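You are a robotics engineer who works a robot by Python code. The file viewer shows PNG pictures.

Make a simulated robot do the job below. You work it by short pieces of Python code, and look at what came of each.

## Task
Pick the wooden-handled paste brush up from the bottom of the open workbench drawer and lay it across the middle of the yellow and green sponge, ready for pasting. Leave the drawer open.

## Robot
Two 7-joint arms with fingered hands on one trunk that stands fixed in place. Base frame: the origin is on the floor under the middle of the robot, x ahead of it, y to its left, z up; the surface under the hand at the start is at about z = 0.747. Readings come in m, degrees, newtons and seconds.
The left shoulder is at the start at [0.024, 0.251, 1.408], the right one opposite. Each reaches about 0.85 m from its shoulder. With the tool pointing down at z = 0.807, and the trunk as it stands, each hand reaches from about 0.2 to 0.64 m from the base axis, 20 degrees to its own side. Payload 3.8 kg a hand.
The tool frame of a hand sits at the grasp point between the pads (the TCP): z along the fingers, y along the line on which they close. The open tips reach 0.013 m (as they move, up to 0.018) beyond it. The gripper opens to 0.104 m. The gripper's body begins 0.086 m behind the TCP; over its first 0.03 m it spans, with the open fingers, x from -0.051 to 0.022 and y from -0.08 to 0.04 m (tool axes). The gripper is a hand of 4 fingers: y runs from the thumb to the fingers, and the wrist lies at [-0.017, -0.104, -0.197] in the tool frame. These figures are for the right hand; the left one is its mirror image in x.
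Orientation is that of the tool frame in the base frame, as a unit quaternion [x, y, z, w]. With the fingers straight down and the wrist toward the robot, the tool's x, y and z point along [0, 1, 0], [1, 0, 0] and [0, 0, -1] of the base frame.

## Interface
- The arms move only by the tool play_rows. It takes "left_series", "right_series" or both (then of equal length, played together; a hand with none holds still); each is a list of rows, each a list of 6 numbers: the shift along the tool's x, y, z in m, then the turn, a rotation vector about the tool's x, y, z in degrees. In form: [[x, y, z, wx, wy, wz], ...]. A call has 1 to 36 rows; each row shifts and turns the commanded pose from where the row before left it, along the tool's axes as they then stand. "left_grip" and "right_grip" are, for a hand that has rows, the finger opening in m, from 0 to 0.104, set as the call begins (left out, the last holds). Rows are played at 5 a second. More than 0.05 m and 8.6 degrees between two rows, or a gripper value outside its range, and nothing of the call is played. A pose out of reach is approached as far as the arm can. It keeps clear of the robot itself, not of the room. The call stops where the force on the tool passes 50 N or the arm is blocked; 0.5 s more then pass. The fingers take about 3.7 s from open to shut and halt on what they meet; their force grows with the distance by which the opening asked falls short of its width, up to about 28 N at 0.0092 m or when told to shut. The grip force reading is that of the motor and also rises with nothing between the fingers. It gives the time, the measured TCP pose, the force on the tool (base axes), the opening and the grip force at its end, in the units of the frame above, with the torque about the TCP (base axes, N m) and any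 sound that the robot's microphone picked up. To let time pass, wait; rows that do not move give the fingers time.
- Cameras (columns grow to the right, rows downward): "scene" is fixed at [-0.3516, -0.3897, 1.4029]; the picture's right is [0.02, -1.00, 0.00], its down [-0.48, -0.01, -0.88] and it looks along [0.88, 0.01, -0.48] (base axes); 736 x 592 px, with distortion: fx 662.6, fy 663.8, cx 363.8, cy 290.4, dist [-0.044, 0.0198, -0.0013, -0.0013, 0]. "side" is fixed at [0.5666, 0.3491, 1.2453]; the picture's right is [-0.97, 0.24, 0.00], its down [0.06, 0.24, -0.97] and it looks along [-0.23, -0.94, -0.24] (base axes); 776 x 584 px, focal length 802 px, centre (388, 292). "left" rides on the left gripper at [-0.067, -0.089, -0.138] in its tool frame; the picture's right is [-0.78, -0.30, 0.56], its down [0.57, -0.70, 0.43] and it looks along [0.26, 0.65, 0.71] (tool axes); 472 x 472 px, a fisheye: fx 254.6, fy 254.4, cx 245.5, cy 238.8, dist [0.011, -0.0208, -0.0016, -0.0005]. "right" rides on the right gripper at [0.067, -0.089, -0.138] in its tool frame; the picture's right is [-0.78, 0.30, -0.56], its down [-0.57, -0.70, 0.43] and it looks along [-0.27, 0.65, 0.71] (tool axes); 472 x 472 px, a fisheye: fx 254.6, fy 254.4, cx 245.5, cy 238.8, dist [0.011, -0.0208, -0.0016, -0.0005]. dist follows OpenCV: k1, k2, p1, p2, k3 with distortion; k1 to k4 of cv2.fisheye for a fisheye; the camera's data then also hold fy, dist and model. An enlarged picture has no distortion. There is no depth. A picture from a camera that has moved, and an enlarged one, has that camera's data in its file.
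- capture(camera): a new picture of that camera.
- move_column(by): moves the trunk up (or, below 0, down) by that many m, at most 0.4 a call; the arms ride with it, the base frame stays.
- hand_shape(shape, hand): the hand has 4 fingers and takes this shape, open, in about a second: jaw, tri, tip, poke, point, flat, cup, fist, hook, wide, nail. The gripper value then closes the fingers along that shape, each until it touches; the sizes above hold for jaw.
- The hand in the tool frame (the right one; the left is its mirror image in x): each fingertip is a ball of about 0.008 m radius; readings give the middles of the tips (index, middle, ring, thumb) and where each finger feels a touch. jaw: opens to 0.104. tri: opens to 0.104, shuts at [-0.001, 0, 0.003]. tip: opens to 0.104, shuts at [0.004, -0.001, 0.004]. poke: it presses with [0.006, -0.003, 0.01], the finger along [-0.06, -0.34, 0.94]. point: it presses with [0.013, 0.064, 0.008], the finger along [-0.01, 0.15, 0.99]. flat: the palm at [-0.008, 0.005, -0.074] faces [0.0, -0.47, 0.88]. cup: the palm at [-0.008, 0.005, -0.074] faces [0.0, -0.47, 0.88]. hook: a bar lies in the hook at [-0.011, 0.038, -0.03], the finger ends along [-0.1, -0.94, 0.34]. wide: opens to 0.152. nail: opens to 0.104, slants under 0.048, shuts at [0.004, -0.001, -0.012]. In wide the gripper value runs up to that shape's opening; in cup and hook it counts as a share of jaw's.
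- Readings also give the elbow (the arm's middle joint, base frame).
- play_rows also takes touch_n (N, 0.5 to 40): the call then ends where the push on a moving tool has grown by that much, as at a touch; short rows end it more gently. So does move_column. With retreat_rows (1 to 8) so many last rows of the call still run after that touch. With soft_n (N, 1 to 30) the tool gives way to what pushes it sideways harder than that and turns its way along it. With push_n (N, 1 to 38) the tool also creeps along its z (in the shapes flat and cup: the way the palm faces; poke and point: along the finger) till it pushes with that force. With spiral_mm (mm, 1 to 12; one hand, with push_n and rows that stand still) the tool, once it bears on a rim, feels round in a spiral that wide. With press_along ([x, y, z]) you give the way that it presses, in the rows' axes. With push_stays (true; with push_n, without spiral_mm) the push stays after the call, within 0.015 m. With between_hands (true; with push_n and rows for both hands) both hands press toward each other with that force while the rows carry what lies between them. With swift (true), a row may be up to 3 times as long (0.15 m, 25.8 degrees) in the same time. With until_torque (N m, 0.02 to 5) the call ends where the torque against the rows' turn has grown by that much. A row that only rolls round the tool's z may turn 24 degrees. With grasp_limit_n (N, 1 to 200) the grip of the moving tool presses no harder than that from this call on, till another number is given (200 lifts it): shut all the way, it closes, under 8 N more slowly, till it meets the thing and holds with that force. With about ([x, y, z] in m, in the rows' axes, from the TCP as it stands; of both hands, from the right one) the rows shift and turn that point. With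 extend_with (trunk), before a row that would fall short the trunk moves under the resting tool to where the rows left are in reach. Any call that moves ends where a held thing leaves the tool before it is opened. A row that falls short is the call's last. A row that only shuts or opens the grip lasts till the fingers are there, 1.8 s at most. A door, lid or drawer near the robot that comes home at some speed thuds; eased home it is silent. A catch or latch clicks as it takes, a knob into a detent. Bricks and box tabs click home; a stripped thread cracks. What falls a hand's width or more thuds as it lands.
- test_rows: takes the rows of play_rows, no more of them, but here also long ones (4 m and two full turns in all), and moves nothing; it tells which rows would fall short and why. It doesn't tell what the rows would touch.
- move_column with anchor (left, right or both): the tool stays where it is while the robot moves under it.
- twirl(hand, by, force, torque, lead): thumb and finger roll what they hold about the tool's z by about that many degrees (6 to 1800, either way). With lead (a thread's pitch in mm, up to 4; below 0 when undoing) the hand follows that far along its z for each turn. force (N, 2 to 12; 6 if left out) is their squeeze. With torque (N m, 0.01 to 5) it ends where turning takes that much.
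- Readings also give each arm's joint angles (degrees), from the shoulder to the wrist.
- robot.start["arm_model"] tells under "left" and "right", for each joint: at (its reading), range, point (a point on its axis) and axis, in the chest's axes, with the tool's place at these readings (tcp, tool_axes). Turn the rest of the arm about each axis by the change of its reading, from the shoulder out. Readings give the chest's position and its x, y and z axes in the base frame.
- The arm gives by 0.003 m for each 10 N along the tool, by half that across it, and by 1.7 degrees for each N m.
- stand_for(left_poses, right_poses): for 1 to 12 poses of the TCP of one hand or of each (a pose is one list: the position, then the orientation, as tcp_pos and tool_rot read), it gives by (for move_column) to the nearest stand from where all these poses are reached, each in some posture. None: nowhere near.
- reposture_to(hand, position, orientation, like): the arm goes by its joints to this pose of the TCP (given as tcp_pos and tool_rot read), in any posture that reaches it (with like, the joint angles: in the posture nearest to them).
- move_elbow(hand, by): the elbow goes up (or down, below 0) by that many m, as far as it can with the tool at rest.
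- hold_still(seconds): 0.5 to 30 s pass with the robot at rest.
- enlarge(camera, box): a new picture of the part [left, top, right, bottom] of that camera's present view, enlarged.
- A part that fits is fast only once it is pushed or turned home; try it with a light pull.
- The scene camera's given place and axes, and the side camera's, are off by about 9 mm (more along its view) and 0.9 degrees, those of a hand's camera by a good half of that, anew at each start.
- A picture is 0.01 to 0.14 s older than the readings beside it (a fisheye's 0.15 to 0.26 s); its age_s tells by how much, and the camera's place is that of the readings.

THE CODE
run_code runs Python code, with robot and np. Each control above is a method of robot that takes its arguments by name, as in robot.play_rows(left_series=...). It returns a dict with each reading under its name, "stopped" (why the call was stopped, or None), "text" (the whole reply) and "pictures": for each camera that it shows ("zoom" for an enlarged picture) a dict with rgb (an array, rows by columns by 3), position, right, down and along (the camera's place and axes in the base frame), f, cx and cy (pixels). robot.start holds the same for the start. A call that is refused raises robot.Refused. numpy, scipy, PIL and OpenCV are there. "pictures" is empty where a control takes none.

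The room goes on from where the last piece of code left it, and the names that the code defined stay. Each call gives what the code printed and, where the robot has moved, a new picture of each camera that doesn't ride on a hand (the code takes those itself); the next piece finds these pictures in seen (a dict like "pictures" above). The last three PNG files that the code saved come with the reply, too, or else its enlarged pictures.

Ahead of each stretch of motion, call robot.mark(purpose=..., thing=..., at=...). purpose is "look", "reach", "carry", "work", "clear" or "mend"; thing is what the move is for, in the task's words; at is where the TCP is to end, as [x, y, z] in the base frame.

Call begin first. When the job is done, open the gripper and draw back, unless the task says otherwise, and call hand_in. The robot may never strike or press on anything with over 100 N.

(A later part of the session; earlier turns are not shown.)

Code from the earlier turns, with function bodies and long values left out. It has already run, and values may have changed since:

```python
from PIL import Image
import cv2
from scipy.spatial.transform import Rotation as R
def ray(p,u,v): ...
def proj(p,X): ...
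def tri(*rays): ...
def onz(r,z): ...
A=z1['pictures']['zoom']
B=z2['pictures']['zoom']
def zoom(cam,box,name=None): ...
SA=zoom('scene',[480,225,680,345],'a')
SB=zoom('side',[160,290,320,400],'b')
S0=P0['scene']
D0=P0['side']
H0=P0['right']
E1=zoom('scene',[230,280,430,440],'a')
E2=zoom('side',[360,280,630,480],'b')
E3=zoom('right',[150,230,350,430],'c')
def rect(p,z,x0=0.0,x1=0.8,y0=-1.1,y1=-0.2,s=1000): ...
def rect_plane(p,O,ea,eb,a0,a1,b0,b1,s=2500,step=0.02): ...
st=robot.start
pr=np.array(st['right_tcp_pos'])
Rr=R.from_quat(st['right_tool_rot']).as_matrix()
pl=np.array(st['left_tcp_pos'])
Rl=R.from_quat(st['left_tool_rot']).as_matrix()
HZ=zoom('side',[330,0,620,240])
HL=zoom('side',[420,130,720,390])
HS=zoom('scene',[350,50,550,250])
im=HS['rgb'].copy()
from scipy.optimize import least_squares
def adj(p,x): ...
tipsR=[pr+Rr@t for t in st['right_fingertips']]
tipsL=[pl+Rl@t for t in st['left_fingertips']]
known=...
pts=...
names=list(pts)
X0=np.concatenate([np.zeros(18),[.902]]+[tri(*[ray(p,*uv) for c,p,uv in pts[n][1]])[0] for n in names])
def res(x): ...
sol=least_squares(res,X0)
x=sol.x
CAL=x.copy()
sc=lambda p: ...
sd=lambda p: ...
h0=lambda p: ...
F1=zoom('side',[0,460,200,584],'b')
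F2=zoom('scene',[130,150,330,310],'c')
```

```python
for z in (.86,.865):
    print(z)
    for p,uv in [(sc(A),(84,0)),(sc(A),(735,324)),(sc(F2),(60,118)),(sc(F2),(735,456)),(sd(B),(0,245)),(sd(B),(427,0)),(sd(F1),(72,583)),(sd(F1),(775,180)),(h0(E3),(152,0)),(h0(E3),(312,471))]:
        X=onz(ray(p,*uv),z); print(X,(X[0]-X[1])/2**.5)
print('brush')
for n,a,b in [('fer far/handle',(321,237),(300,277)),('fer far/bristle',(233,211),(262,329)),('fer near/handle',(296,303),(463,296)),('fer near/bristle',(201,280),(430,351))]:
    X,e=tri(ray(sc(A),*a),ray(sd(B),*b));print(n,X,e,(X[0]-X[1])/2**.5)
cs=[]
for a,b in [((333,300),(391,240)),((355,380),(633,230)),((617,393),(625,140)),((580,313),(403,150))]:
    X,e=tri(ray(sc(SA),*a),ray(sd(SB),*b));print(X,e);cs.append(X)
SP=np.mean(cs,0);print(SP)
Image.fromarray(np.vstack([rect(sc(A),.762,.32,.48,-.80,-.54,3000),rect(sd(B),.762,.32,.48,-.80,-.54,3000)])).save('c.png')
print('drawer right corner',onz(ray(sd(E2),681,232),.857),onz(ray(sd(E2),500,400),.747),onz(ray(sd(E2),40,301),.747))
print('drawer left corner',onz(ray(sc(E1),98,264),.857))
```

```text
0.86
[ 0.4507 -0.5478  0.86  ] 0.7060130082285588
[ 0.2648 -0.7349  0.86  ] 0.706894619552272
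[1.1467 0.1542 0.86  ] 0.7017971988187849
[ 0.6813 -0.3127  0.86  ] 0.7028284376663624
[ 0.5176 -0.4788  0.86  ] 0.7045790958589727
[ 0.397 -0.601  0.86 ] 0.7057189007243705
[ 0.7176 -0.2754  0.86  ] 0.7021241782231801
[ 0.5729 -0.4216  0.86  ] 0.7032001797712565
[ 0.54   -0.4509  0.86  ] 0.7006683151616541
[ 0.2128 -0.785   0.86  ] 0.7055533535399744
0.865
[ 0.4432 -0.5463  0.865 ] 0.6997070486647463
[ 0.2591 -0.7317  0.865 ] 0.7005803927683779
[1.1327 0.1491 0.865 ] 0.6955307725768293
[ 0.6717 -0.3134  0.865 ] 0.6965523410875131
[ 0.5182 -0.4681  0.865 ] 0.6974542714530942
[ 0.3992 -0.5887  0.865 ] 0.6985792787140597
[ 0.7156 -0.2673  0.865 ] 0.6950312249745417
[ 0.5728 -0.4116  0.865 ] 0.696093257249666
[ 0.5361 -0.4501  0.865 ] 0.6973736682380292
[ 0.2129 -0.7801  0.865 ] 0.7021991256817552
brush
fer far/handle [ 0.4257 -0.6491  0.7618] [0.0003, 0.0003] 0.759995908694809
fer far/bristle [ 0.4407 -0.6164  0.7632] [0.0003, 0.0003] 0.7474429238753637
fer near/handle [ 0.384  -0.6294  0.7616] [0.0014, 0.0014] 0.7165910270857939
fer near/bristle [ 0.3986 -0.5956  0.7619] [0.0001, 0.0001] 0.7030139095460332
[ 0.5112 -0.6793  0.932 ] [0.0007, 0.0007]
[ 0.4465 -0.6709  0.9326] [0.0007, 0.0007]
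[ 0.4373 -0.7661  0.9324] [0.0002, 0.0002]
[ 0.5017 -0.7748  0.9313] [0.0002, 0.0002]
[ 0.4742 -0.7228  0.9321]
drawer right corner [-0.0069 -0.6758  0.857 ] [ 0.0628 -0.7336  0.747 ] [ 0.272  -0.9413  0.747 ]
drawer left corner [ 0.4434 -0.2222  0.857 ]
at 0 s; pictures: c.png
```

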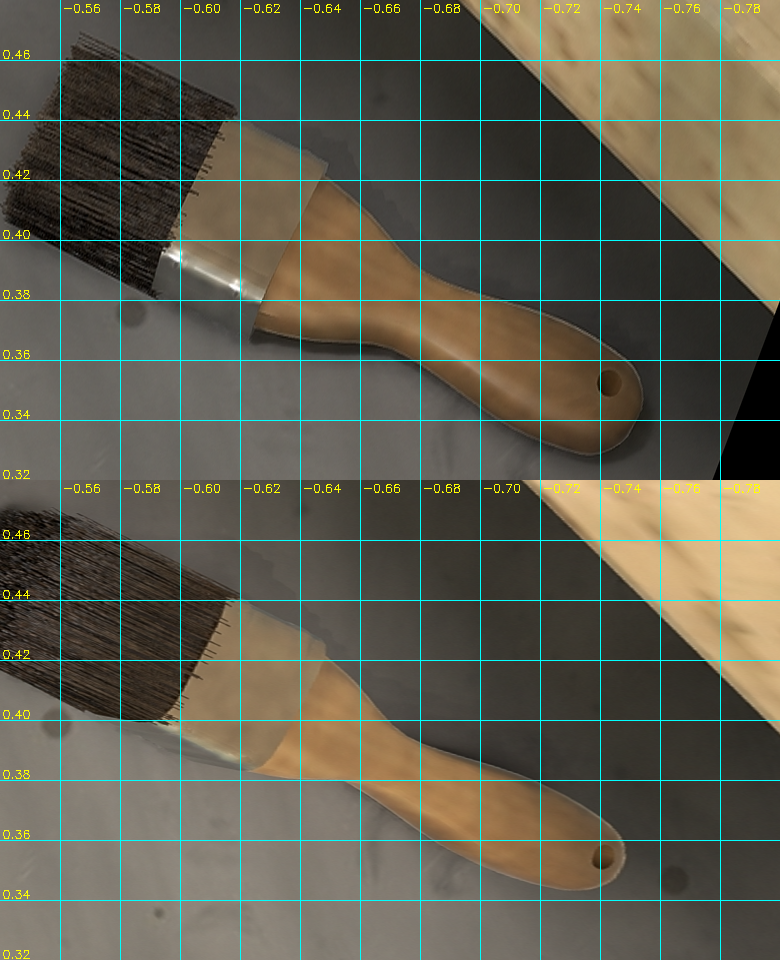

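```python
N=np.array([1,-1,0])/2**.5;U=np.array([1,1,0])/2**.5;Z=np.array([0,0,1.])
def nu(n,u,z): return n*N+u*U+z*Z
def tonu(X): X=np.array(X); return np.array([X@N,X@U,X@Z]).T
def ori(yaw,tilt=0):
    y=np.array([np.cos(np.radians(yaw)),np.sin(np.radians(yaw)),0]);z=-Z
    t=np.radians(tilt); y2=y*np.cos(t)+Z*np.sin(t); z2=z*np.cos(t)+y*np.sin(t)
    return R.from_matrix(np.stack([np.cross(y2,z2),y2,z2],1))
def pose(p,r): return [float(v) for v in list(p)+list(r.as_quat())]
poses=[pose(nu(.61,-.155,.80),ori(-45,6)),pose(nu(.69,-.155,.743),ori(-45,0)),pose(nu(.68,-.155,.752),ori(-45,6)),pose(nu(.595,-.155,.743),ori(-45)),pose(nu(.64,-.15,.765),ori(-25)),pose(nu(.62,-.15,.99),ori(-30)),pose([.5,-.725,.99],ori(-96)),pose([.5,-.725,.95],ori(-96)),pose([.47,-.69,1.06],ori(-96))]
print(robot.stand_for(right_poses=poses)['text'])
for p in poses:
    w=np.array(p[:3])+R.from_quat(p[3:]).apply([-.017,-.104,-.197])
    print(robot.stand_for(right_poses=[p])['text'],np.linalg.norm(w-[.024,-.251,1.408]),np.linalg.norm(w-[.024,-.251,1.288]))
```

```text
by: -0.3
by: -0.1 0.5138137581794251 0.42059070705891277
by: -0.2 0.6102982304531781 0.5239693980513371
by: -0.2 0.5938224038358255 0.5039811624130506
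by: -0.1 0.5541617628556464 0.45735681848123544
by: -0.1 0.5706620253967333 0.48271642527461384
by: 0.0 0.3980975265813323 0.346181514050324
by: -0.3 0.6369578701251702 0.6058674180993672
by: -0.4 0.6519166574911193 0.6138039819962016
by: -0.2 0.5725268476730574 0.5531247520283723
at 0 s; pictures: scene, side
```

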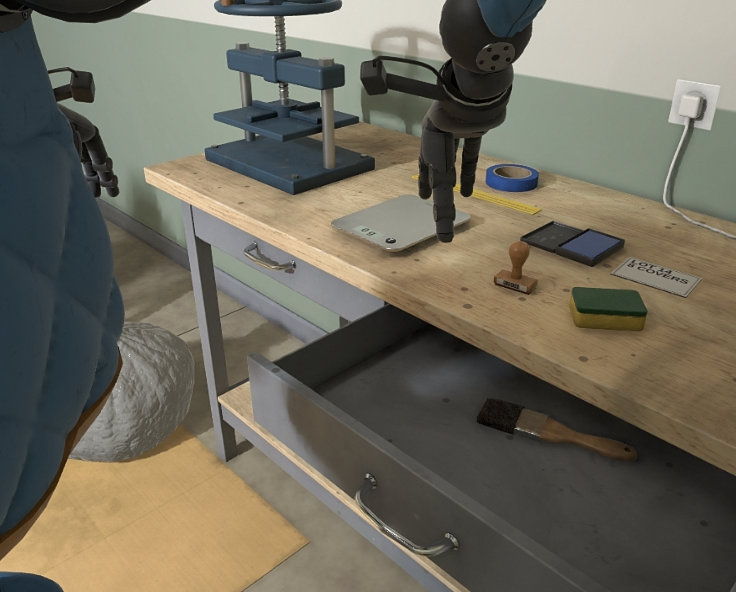

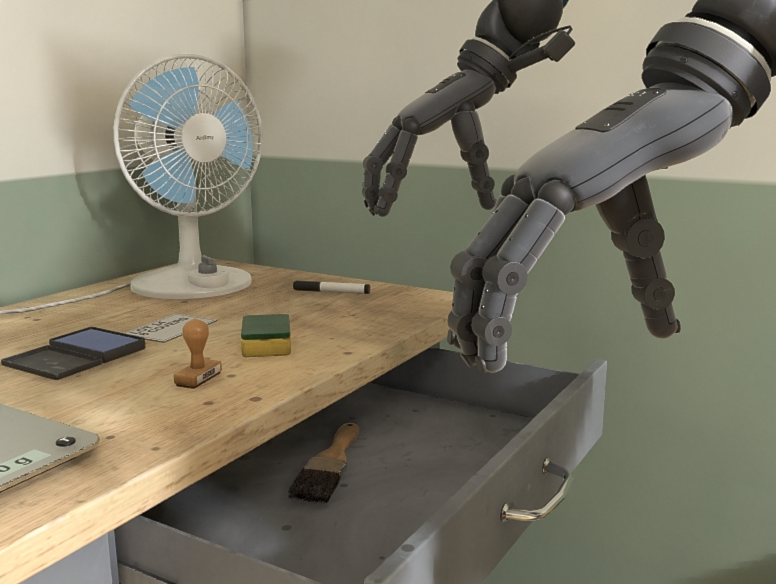

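```python
am=st['arm_model']['right']
Q0=np.array(am['at']);PT=np.array(am['point']);AX=np.array(am['axis']);AX/=np.linalg.norm(AX,axis=1)[:,None];RG=np.array(am['range'])
def fk(q):
    Rm=np.eye(3);t=np.zeros(3);ps=[]
    for i in range(7):
        ps.append(Rm@PT[i]+t)
        Ri=R.from_rotvec(AX[i]*np.radians(q[i]-Q0[i])).as_matrix()
        t=t+Rm@(PT[i]-Ri@PT[i]);Rm=Rm@Ri
    return Rm@np.array(am['tcp'])+t,Rm@np.array(am['tool_axes']).T,np.array(ps)
def ik(p,r,cp,ca,q0):
    ca=np.array(ca);pc=ca@(np.array(p)-cp);Rc=ca@r.as_matrix()
    def f(q):
        a,b,_=fk(q); return np.concatenate([(a-pc)*1000,R.from_matrix(b@Rc.T).as_rotvec()*300,(q-q0)*.01])
    s=least_squares(f,np.clip(q0,RG[:,0]+.1,RG[:,1]-.1),bounds=(RG[:,0],RG[:,1]))
    return s.x,np.linalg.norm(s.fun[:6]),fk(s.x)[2]@ca+cp
for dz in(-.2,-.25):
    q=Q0.copy();cp=np.array(st['chest position'])+[0,0,dz]
    for p in poses:
        q,e,ps=ik(p[:3],R.from_quat(p[3:]),cp,st['chest axes'],q);print(dz,q.round(0),round(e,1),ps[3],tonu(ps[3]))
for yaw in(-60,-75,-85,-96):
    for off in (0,.025):
        a=np.radians(yaw+90)
        print(yaw,off,robot.stand_for(right_poses=[pose([SP[0]+off*np.cos(a),SP[1]+off*np.sin(a),.95],ori(yaw))])['text'])
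```

```text
-0.2 [  2.  92. -51. 118.   8. -56. 120.] 0.0 [ 0.0436 -0.5728  1.199 ] [ 0.4359 -0.3742  1.199 ]
-0.2 [ 13.  78. -51.  91.  25. -42.  93.] 0.0 [ 0.0611 -0.5608  1.1272] [ 0.4397 -0.3534  1.1272]
-0.2 [  8.  80. -51.  98.  12. -46. 106.] 0.0 [ 0.0535 -0.5636  1.1354] [ 0.4364 -0.3607  1.1354]
-0.2 [  3.  85. -54. 111.  11. -52. 115.] 0.0 [ 0.0446 -0.5684  1.1558] [ 0.4335 -0.3704  1.1558]
-0.2 [  5.  89. -53. 103.  15. -30.  94.] 0.0 [ 0.0452 -0.5716  1.1804] [ 0.4361 -0.3722  1.1804]
-0.2 [  6. 130. -44. 127.  46. -24.  95.] 0.0 [ 0.0269 -0.5095  1.4028] [ 0.3793 -0.3412  1.4028]
-0.2 [-66. 135.   9.  43. 112. -59.  87.] 0.0 [ 0.2493 -0.473   1.2763] [ 0.5108 -0.1582  1.2763]
-0.2 [-66. 137.   0.  49. 117. -51.  92.] 11.3 [ 0.2545 -0.4676  1.2766] [ 0.5106 -0.1507  1.2766]
-0.2 [-43. 141.  -9.  65. 115. -58.  93.] 0.0 [ 0.2167 -0.4576  1.3666] [ 0.4768 -0.1703  1.3666]
-0.25 [  3. 101. -50. 125.  14. -55. 120.] 0.0 [ 0.042  -0.5707  1.1988] [ 0.4332 -0.3738  1.1988]
-0.25 [ 11.  85. -47.  99.  31. -45.  91.] 0.0 [ 0.0532 -0.5693  1.1157] [ 0.4402 -0.3649  1.1157]
-0.25 [  8.  88. -49. 105.  18. -48. 105.] 0.0 [ 0.0487 -0.5711  1.128 ] [ 0.4382 -0.3694  1.128 ]
-0.25 [  5.  93. -53. 118.  16. -53. 115.] 0.0 [ 0.0431 -0.5729  1.1523] [ 0.4356 -0.3747  1.1523]
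-0.25 [  3.  97. -49. 109.  21. -30.  95.] 0.0 [ 0.0435 -0.5724  1.1786] [ 0.4355 -0.374   1.1786]
-0.25 [ -1. 146. -43. 127.  47. -10. 105.] 0.0 [ 0.0512 -0.4459  1.4157] [ 0.3515 -0.2791  1.4157]
-0.25 [-59. 137.   6.  43. 115. -63.  83.] 0.0 [ 0.2439 -0.4693  1.2518] [ 0.5043 -0.1594  1.2518]
-0.25 [-64. 136.   6.  44. 115. -59.  86.] 0.0 [ 0.2498 -0.4703  1.2331] [ 0.5092 -0.156   1.2331]
-0.25 [-39. 139.  -4.  62. 111. -66.  89.] 0.0 [ 0.1994 -0.4645  1.3271] [ 0.4695 -0.1874  1.3271]
-60 0 by: -0.3
-60 0.025 by: -0.4
-75 0 by: -0.4
-75 0.025 by: -0.4
-85 0 by: -0.4
-85 0.025 by: -0.4
-96 0 by: -0.4
-96 0.025 by: -0.4
at 0 s; pictures: scene, side
```

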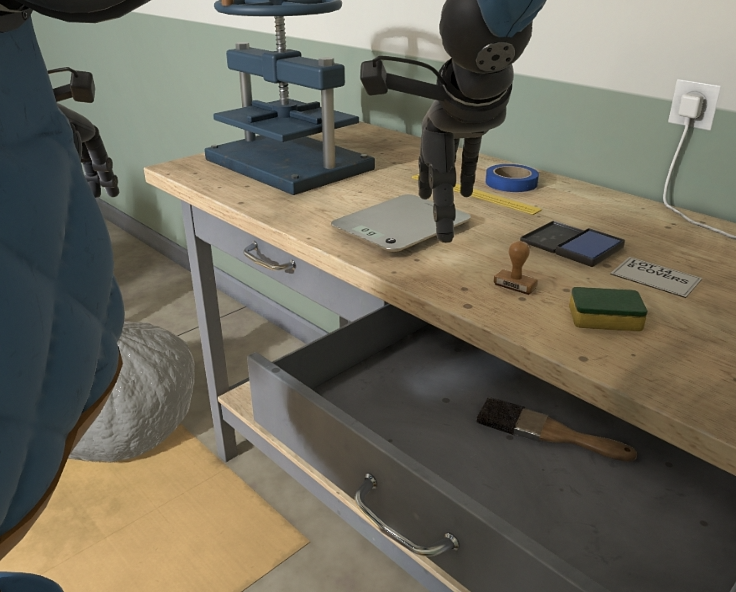

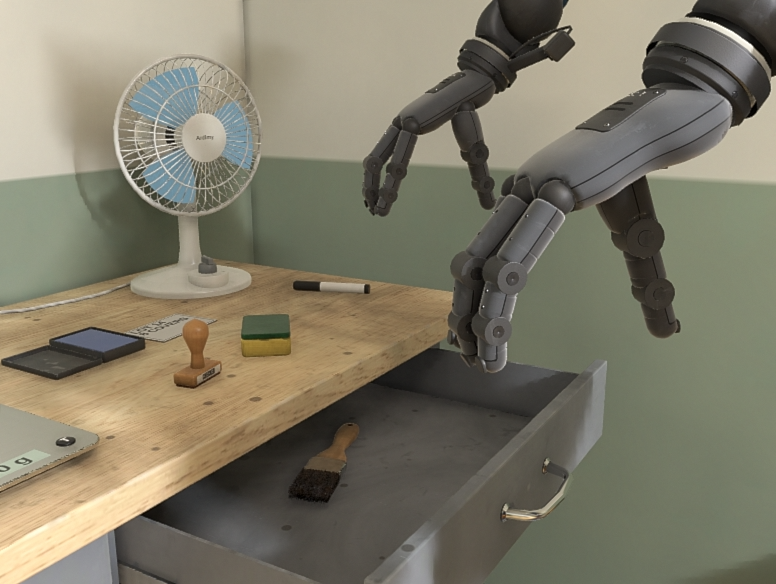

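```python
def rows_from(p0,r0,wps,ds=0.03,da=6):
    rows=[];p,r=np.array(p0),r0
    for w in wps:
        p1,r1=np.array(w[0]),w[1]
        d=w[2] if len(w)>2 else ds
        rv=(r.inv()*r1).as_rotvec()
        n=max(1,int(np.ceil(max(np.linalg.norm(p1-p)/d,np.degrees(np.linalg.norm(rv))/da)-1e-9)))
        pa,ra=p,r
        for i in range(1,n+1):
            pb=p+(p1-p)*i/n;rb=r*R.from_rotvec(rv*i/n)
            rows.append([float(v) for v in list(ra.inv().apply(pb-pa))+list(np.degrees((ra.inv()*rb).as_rotvec()))])
            pa,ra=pb,rb
        p,r=p1,r1
    return rows
for dz in(.2,.26,.3):
    wps=[(np.array(p[:3])+[0,0,dz],R.from_quat(p[3:])) for p in poses]
    t=robot.test_rows(right_series=rows_from(pr,R.from_matrix(Rr),wps,ds=.1,da=25))
    print(dz,len(rows_from(pr,R.from_matrix(Rr),wps,ds=.1,da=25)),t['text'])
```

```text
0.2 15 every row is in reach
right fingertips at the last pose, as now bent (base frame): [[0.474, -0.75, 1.259], [0.451, -0.748, 1.258], [0.427, -0.745, 1.262], [0.474, -0.63, 1.261]]
0.26 15 every row is in reach
right fingertips at the last pose, as now bent (base frame): [[0.474, -0.75, 1.319], [0.451, -0.748, 1.318], [0.427, -0.745, 1.322], [0.474, -0.63, 1.321]]
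0.3 15 every row is in reach
right fingertips at the last pose, as now bent (base frame): [[0.473, -0.75, 1.359], [0.45, -0.748, 1.358], [0.427, -0.745, 1.362], [0.474, -0.63, 1.361]]
at 0 s; pictures: scene, side
```

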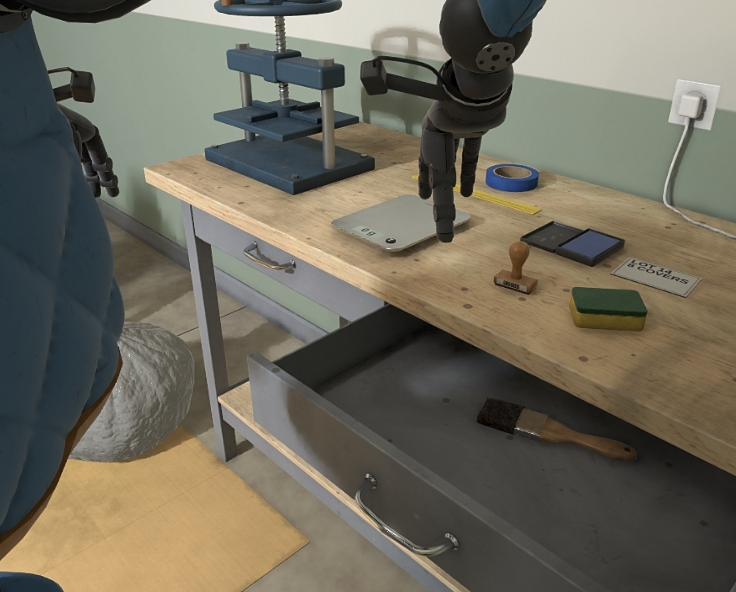

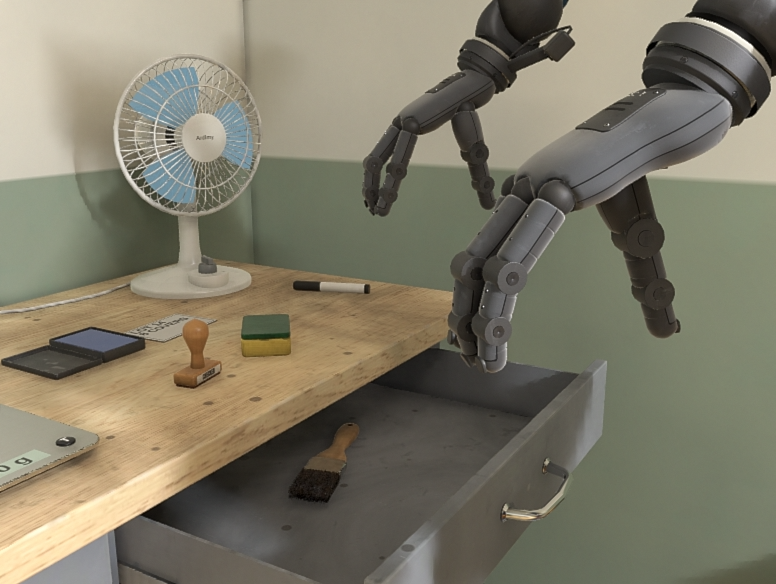

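```python
for dz in(0.05,.1,.15,.2,.25,.3,.4):
    print(dz,robot.stand_for(right_poses=[pose([.5,-.725,.95+dz],ori(-96))])['text'])
t=robot.test_rows(right_series=rows_from(pr,R.from_matrix(Rr),[([.5,-.725,.95],ori(-96))],ds=.1,da=25));print(t['text'])
t=robot.test_rows(right_series=rows_from(pr,R.from_matrix(Rr),[([.475,-.723,.95],ori(-96))],ds=.1,da=25));print(t['text'])
t=robot.test_rows(right_series=rows_from(pr,R.from_matrix(Rr),[(nu(.69,-.155,.743),ori(-45,0))],ds=.1,da=25));print(t['text'])
print(tonu(pr),tonu(pl))
```

```text
0.05 by: -0.3
0.1 by: -0.3
0.15 by: -0.2
0.2 by: -0.1
0.25 by: None
0.3 by: None
0.4 by: None
right hand would fall short: row 4 (row 4: the arm is stretched; short by 0.022 m and 5.0 degrees; the last pose is in reach with the trunk moved by -0.2 m; with extend_with the robot looks for a place from which the rows are in reach)
right fingertips at the last pose, as now bent (base frame): [[0.505, -0.785, 0.95], [0.482, -0.783, 0.948], [0.458, -0.78, 0.952], [0.506, -0.665, 0.952]]
right hand would fall short: row 4 (row 4: the arm is stretched; short by 0.007 m and 2.0 degrees; the last pose is in reach with the trunk moved by -0.15 m; with extend_with the robot looks for a place from which the rows are in reach)
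right fingertips at the last pose, as now bent (base frame): [[0.48, -0.783, 0.949], [0.457, -0.781, 0.948], [0.433, -0.778, 0.952], [0.481, -0.663, 0.951]]
every row is in reach
right fingertips at the last pose, as now bent (base frame): [[0.429, -0.631, 0.742], [0.413, -0.648, 0.741], [0.395, -0.664, 0.745], [0.336, -0.555, 0.744]]
[ 0.547  -0.102   1.1276] [0.295  0.2157 1.1123]
at 0 s; pictures: scene, side
```

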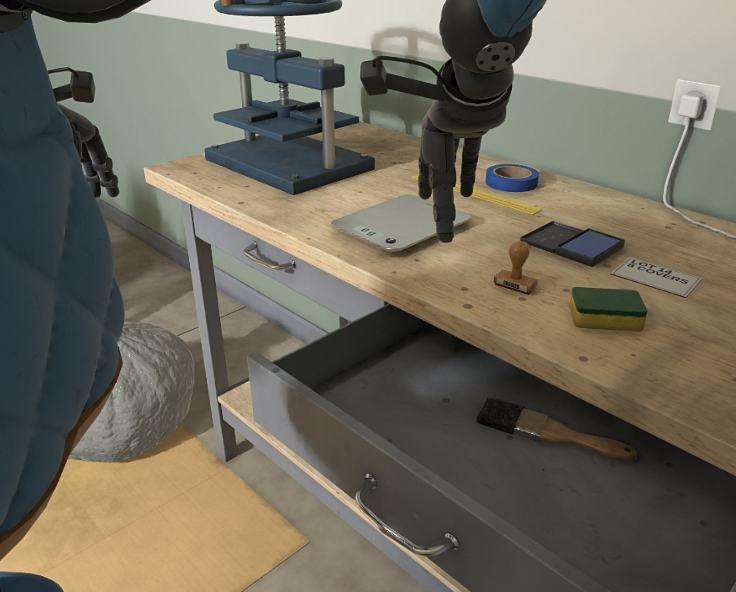

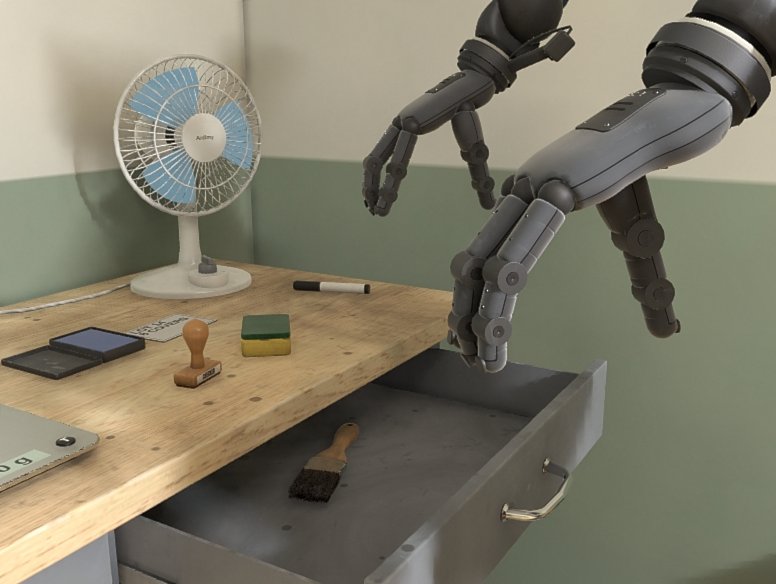

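```python
robot.mark(purpose='reach',thing='wooden-handled paste brush',at=[0.315,-0.459,0.908])
r=robot.hand_shape(shape='wide',hand='right');print(r['text'])
HW=zoom('side',[330,0,620,240])
r=robot.move_column(by=-0.22);print(r['text'])
Image.fromarray(rect_plane(sd(HW),pr+Rr[:,0]*-0.01,Rr[:,1],Rr[:,2],-.18,.12,-.21,.03,3000)).save('a.png')
H1=robot.capture(camera='right')['pictures']['right']
Image.fromarray(H1['rgb']).resize((944,944),Image.LANCZOS).save('b.png')
```

```text
t: 0.9
left_tcp_pos: [0.3613, -0.0564, 1.1121]
left_tool_rot: [0.707, 0.707, 0.0, -0.002]
left_ft_force: [0.3, -0.6, 0.5]
left_moment: [0.01, 0.04, 0.03]
left_width: 0.1034
left_finger_force: 0.0
left_shape: jaw
left_fingertips: [[-0.0116, 0.0593, 0.0023], [0.0103, 0.0604, 0.0043], [0.0347, 0.0597, 0.0003], [0.0003, -0.0598, 0.0013]]
left_joint angles: [29.6, -4.9, -60.3, 115.2, -10.4, -115.2, 55.5]
left_elbow: [0.1925, 0.1964, 1.1361]
right_tcp_pos: [0.3147, -0.4593, 1.128]
right_tool_rot: [0.707, 0.708, -0.001, -0.002]
right_ft_force: [0.0, -0.4, -0.4]
right_moment: [0.0, 0.0, 0.0]
right_width: 0.1498
right_finger_force: 0.0
right_shape: wide
right_fingertips: [[0.0157, 0.0819, -0.0141], [-0.011, 0.0816, -0.0122], [-0.0369, 0.0794, -0.0124], [0.0011, -0.0841, -0.0139]]
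right_joint angles: [4.1, 122.2, -47.8, 133.1, 12.6, -17.0, 98.9]
right_elbow: [0.0368, -0.5348, 1.563]
trunk travel left (down, up): [-0.558, 0.198]
chest position: [0.0067, -0.0015, 1.4089]
chest axes: [[0.9999, 0.0, -0.0125], [0.0, 1.0, 0.0017], [0.0125, -0.0017, 0.9999]]
t: 4.2
left_tcp_pos: [0.3637, -0.0569, 0.874]
left_tool_rot: [0.706, 0.708, -0.015, -0.019]
left_ft_force: [-1.1, 0.7, -0.1]
left_moment: [-0.02, -0.01, -0.02]
left_width: 0.1034
left_finger_force: 0.0
left_shape: jaw
left_fingertips: [[-0.0116, 0.0593, 0.0023], [0.0103, 0.0604, 0.0043], [0.0347, 0.0597, 0.0003], [0.0003, -0.0598, 0.0013]]
left_joint angles: [25.7, -7.8, -58.5, 117.2, -18.1, -115.2, 49.5]
left_elbow: [0.1808, 0.1816, 0.8963]
right_tcp_pos: [0.3144, -0.4584, 0.9079]
right_tool_rot: [0.707, 0.708, 0.0, -0.003]
right_ft_force: [-0.5, 0.0, -0.5]
right_moment: [0.0, -0.03, 0.01]
right_width: 0.1516
right_finger_force: 0.1
right_shape: wide
right_fingertips: [[0.0157, 0.0819, -0.0141], [-0.011, 0.0836, -0.0126], [-0.0374, 0.0828, -0.0161], [0.0011, -0.0841, -0.0139]]
right_joint angles: [30.8, 120.5, -66.2, 137.2, 27.5, -19.0, 75.7]
right_elbow: [0.0073, -0.5425, 1.3196]
trunk travel left (down, up): [-0.338, 0.418]
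chest position: [0.0393, -0.0016, 1.1886]
chest axes: [[0.9948, 0.0002, -0.1014], [0.0, 1.0, 0.0018], [0.1014, -0.0018, 0.9948]]
at 4 s; pictures: scene, side, a.png, b.png
```

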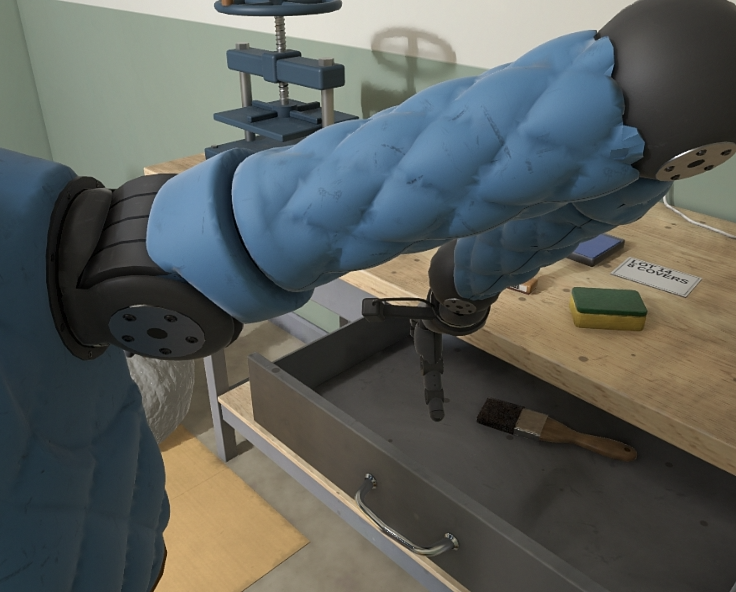

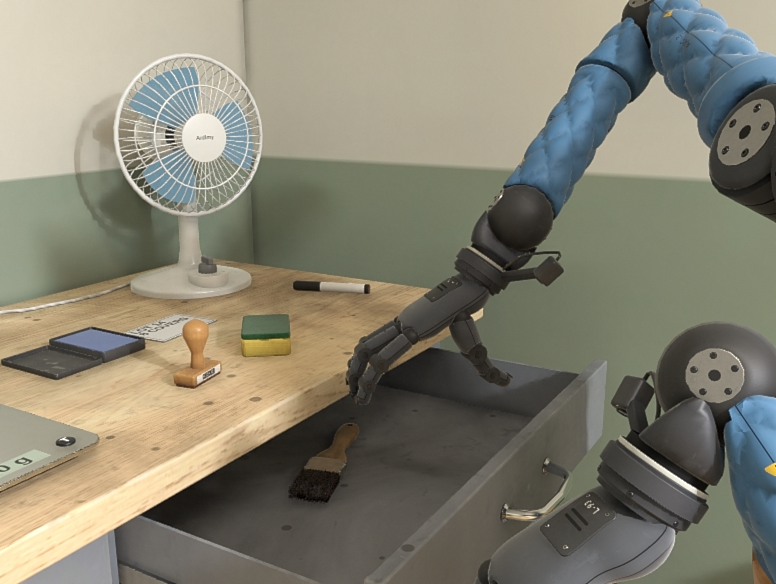

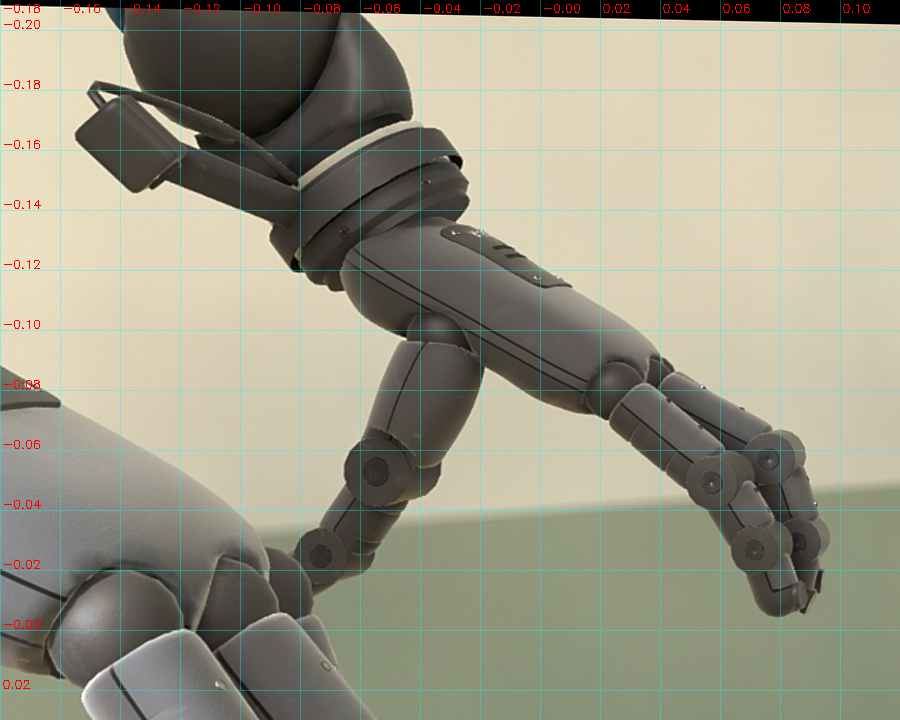

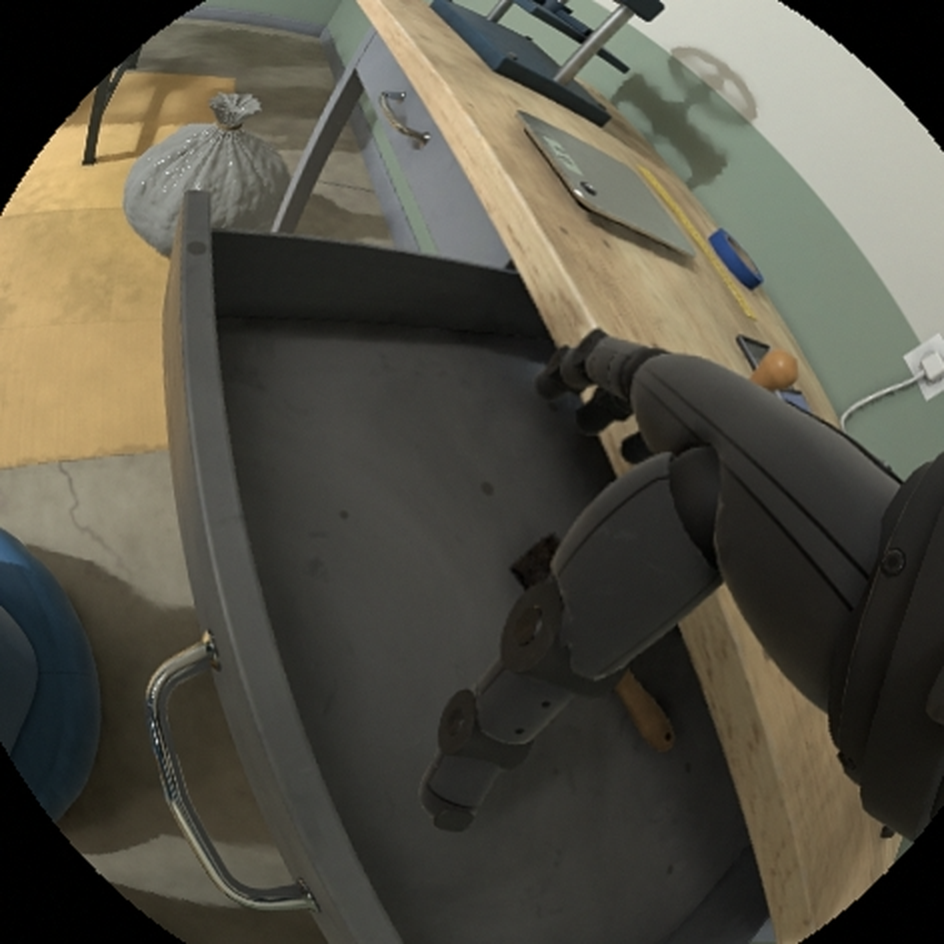

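```python
def seg(a,b,rad,n=5): return [list(np.array(a)+(np.array(b)-a)*t)+[rad] for t in np.linspace(0,1,n)]
def handmodel(tips):
    S=[]
    for x in(-.036,-.013,.01):
        S+=seg([x,-.045,-.123],[x,.022,-.087],.0175,10)
    for t,x in zip(tips[:3],(.012,-.012,-.036)):
        m=np.array([x,.033,-.08]);t=np.array(t);mid=m+(t-m)*.5+[0,.014,-.006]
        S+=seg(m,mid,.011)+seg(mid,t+[0,0,-.012],.0105)+[list(t)+[.008]]
    t=np.array(tips[3]);m=np.array([0,-.035,-.095]);mid=m+(t-m)*.5+[0,-.005,0]
    S+=seg(m,mid,.014)+seg(mid,t+[0,0,-.008],.011)+[list(t)+[.008]]
    S+=[[-.017,-.058,-.142,.036],[-.017,-.075,-.17,.036],[-.017,-.104,-.197,.042],[.071,-.099,-.149,.024]]
    return np.array(S)
def boxd(n,z,n0,n1,z0,z1):
    dn=np.maximum(np.maximum(n0-n,n-n1),0);dz=np.maximum(np.maximum(z0-z,z-z1),0);return np.hypot(dn,dz)
def clear(p,rot,tips):
    S=handmodel(tips);W=tonu(p+rot.apply(S[:,:3]))
    T=tonu(p+rot.apply(np.array(tips)))
    return dict(top=round((boxd(W[:,0],W[:,2],.7055,2,.86,.9)-S[:,3]).min(),4),front=round((boxd(W[:,0],W[:,2],.452,.472,.7,.857)-S[:,3]).min(),4),tipn=T[:,0].round(4),tiph=(T[:,2]-.008-.747).round(4))
tipsW=r['right_fingertips']
cp_,cr_=np.array(r['right_tcp_pos']),R.from_quat(r['right_tool_rot'])
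def sim(p,rot,rows):
    out=[]
    for w in rows:
        p=p+rot.apply(w[:3]);rot=rot*R.from_rotvec(np.radians(w[3:]));out.append((p,rot))
    return out
UR=-.166
wps=[(nu(.58,-.135,.87),ori(-27,1)),(nu(.595,-.158,.825),ori(-42,3)),(nu(.612,UR,.785),ori(-45,5)),(nu(.645,UR,.758),ori(-45,7))]
rows=rows_from(cp_,cr_,wps,ds=.02,da=7)
for p,q in sim(cp_,cr_,rows): print(tonu(p),clear(p,q,tipsW))
print(robot.test_rows(right_series=rows)['text'])
for n,z,t in[(.66,.754,7),(.68,.753,7),(.686,.751,5.5),(.69,.748,3),(.69,.7445,0)]:
    print(n,z,t,clear(nu(n,UR,z),ori(-45,t),tipsW))
```

```text
[ 0.5548 -0.1101  0.8984] {'top': np.float64(0.0562), 'front': np.float64(0.0496), 'tipn': array([0.6094, 0.6273, 0.643 , 0.4882]), 'tiph': array([0.1576, 0.1561, 0.1595, 0.1572])}
[ 0.5632 -0.1184  0.889 ] {'top': np.float64(0.0445), 'front': np.float64(0.0411), 'tipn': array([0.6247, 0.6402, 0.6533, 0.4909]), 'tiph': array([0.1486, 0.1471, 0.1505, 0.1473])}
[ 0.5716 -0.1267  0.8795] {'top': np.float64(0.0337), 'front': np.float64(0.034), 'tipn': array([0.6392, 0.652 , 0.6623, 0.4946]), 'tiph': array([0.1395, 0.1381, 0.1416, 0.1374])}
[ 0.58  -0.135  0.87 ] {'top': np.float64(0.0252), 'front': np.float64(0.0294), 'tipn': array([0.6528, 0.6627, 0.67  , 0.4995]), 'tiph': array([0.1305, 0.1291, 0.1325, 0.1274])}
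[ 0.585  -0.1427  0.855 ] {'top': np.float64(0.0217), 'front': np.float64(0.0239), 'tipn': array([0.6608, 0.6685, 0.6736, 0.5024]), 'tiph': array([0.1165, 0.115 , 0.1185, 0.1114])}
[ 0.59   -0.1503  0.84  ] {'top': np.float64(0.019), 'front': np.float64(0.0228), 'tipn': array([0.6683, 0.6737, 0.6765, 0.5061]), 'tiph': array([0.1024, 0.101 , 0.1045, 0.0955])}
[ 0.595 -0.158  0.825] {'top': np.float64(0.0171), 'front': np.float64(0.0269), 'tipn': array([0.6751, 0.6783, 0.6787, 0.5103]), 'tiph': array([0.0884, 0.087 , 0.0904, 0.0795])}
[ 0.6007 -0.1607  0.8117] {'top': np.float64(0.0167), 'front': np.float64(0.0324), 'tipn': array([0.6809, 0.6836, 0.6835, 0.5159]), 'tiph': array([0.076 , 0.0746, 0.078 , 0.0652])}
[ 0.6063 -0.1633  0.7983] {'top': np.float64(0.0182), 'front': np.float64(0.0378), 'tipn': array([0.6866, 0.6889, 0.6883, 0.5214]), 'tiph': array([0.0636, 0.0622, 0.0657, 0.0508])}
[ 0.612 -0.166  0.785] {'top': np.float64(0.0195), 'front': np.float64(0.0433), 'tipn': array([0.6924, 0.6942, 0.6931, 0.527 ]), 'tiph': array([0.0512, 0.0498, 0.0533, 0.0365])}
[ 0.623 -0.166  0.776] {'top': np.float64(0.0173), 'front': np.float64(0.0448), 'tipn': array([0.7031, 0.7049, 0.7038, 0.5379]), 'tiph': array([0.0431, 0.0418, 0.0452, 0.0265])}
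[ 0.634 -0.166  0.767] {'top': np.float64(0.0197), 'front': np.float64(0.0427), 'tipn': array([0.7138, 0.7157, 0.7145, 0.5489]), 'tiph': array([0.035 , 0.0337, 0.0371, 0.0165])}
[ 0.645 -0.166  0.758] {'top': np.float64(0.0225), 'front': np.float64(0.0435), 'tipn': array([0.7246, 0.7264, 0.7252, 0.5598]), 'tiph': array([0.027 , 0.0257, 0.0291, 0.0065])}
every row is in reach
right fingertips at the last pose, as now bent (base frame): [[0.405, -0.62, 0.784], [0.388, -0.64, 0.783], [0.369, -0.657, 0.786], [0.278, -0.514, 0.763]]
0.66 0.754 7 {'top': np.float64(0.0193), 'front': np.float64(0.0547), 'tipn': array([0.7396, 0.7414, 0.7402, 0.5748]), 'tiph': array([0.023 , 0.0217, 0.0251, 0.0025])}
0.68 0.753 7 {'top': np.float64(0.0054), 'front': np.float64(0.0709), 'tipn': array([0.7596, 0.7614, 0.7602, 0.5948]), 'tiph': array([0.022 , 0.0207, 0.0241, 0.0015])}
0.686 0.751 5.5 {'top': np.float64(0.0036), 'front': np.float64(0.0797), 'tipn': array([0.7662, 0.768 , 0.7669, 0.601 ]), 'tiph': array([0.0179, 0.0166, 0.02  , 0.0018])}
0.69 0.748 3 {'top': np.float64(0.0037), 'front': np.float64(0.0905), 'tipn': array([0.771 , 0.7728, 0.7718, 0.6053]), 'tiph': array([0.0114, 0.01  , 0.0134, 0.0025])}
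0.69 0.7445 0 {'top': np.float64(0.0047), 'front': np.float64(0.0999), 'tipn': array([0.7719, 0.7736, 0.7728, 0.6059]), 'tiph': array([0.0036, 0.0021, 0.0056, 0.0034])}
at 4 s; pictures: scene, side
```

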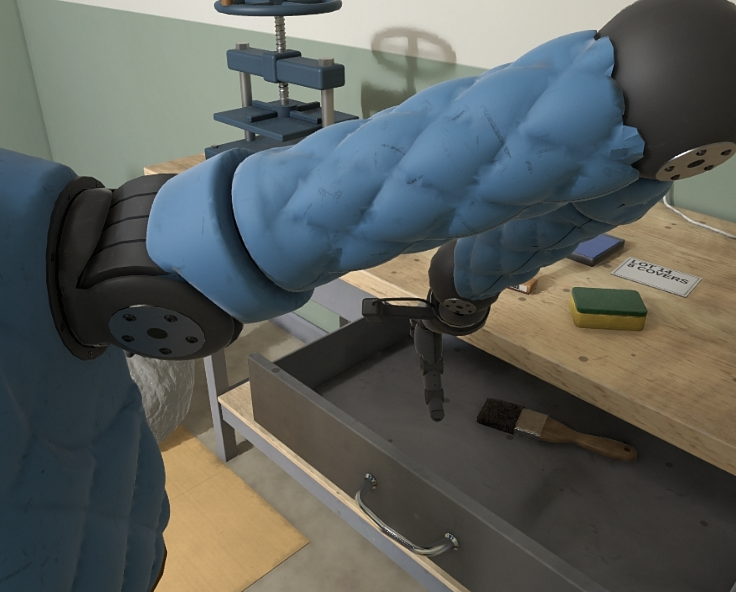

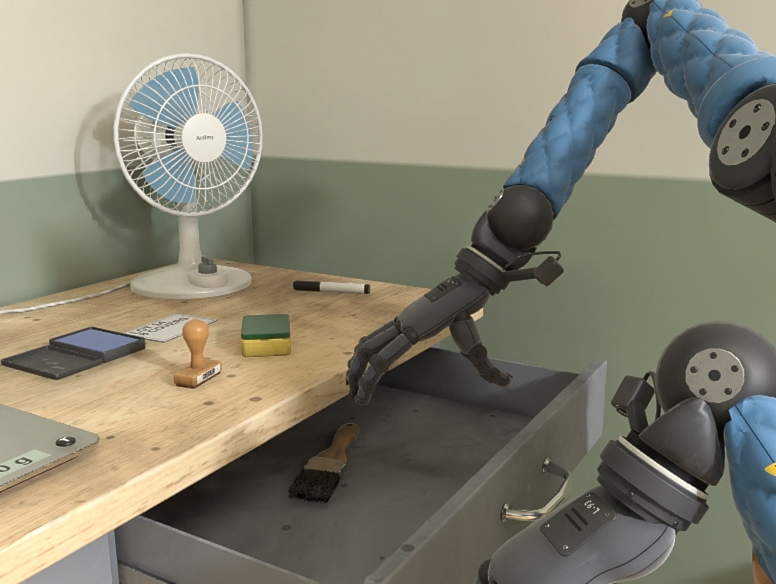

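```python
def brief(r):
    p=np.array(r['right_tcp_pos']);q=R.from_quat(r['right_tool_rot']);y=q.apply([0,1,0]);xx=q.apply([1,0,0])
    print('stopped',r['stopped'],'t',r['t']);print('pos',p,'nuz',tonu(p),'yaw %.1f tilt %.1f roll %.1f'%(np.degrees(np.arctan2(y[1],y[0])),np.degrees(np.arcsin(y[2])),np.degrees(np.arcsin(xx[2]))))
    print('\n'.join(l for l in r['text'].split('\n') if not l.startswith(('left_','chest axes','trunk travel','right_tcp','t:'))))
def go(wps,ds=.02,da=7,**kw):
    global r,cmd
    rows=rows_from(cmd[0],cmd[1],wps,ds,da)
    r=robot.play_rows(right_series=rows,**kw)
    cmd=(np.array(wps[-1][0]),wps[-1][1]) if not r['stopped'] else (np.array(r['right_tcp_pos']),R.from_quat(r['right_tool_rot']))
    brief(r);return r
cmd=(cp_,cr_)
robot.mark(purpose='reach',thing='wooden-handled paste brush',at=[float(v) for v in wps[-1][0]])
go(wps)
print(clear(np.array(r['right_tcp_pos']),R.from_quat(r['right_tool_rot']),r['right_fingertips']))
H2=robot.capture(camera='right')['pictures']['right']
Image.fromarray(H2['rgb']).resize((944,944),Image.LANCZOS).save('a.png')
B2=zoom('side',[260,320,500,520],'b')
A2=zoom('scene',[450,300,690,500],'c')
```

```text
stopped None t 7.9
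pos [ 0.3395 -0.5746  0.7596] nuz [ 0.6464 -0.1662  0.7596] yaw -44.7 tilt 7.2 roll -0.0
right_tool_rot: [0.921, 0.384, 0.024, 0.058]
right_ft_force: [0.3, 0.3, -0.8]
right_moment: [0.0, 0.02, 0.0]
right_width: 0.1516
right_finger_force: 0.0
right_shape: wide
right_fingertips: [[0.0157, 0.0819, -0.0141], [-0.011, 0.0836, -0.0126], [-0.0374, 0.0828, -0.0161], [0.0011, -0.0841, -0.0139]]
right_joint angles: [44.2, 92.9, -92.6, 114.2, 1.1, -50.9, 124.0]
right_elbow: [0.0659, -0.5752, 1.1761]
right joints allow a turn about the tool's z of: [100.0, -50.0]
chest position: [0.0396, -0.0018, 1.1885]
{'top': np.float64(0.0203), 'front': np.float64(0.0446), 'tipn': array([0.7258, 0.7278, 0.7267, 0.5612]), 'tiph': array([0.0288, 0.0276, 0.031 , 0.0079])}
at 8 s; pictures: scene, side, a.png, b.png, c.png
```

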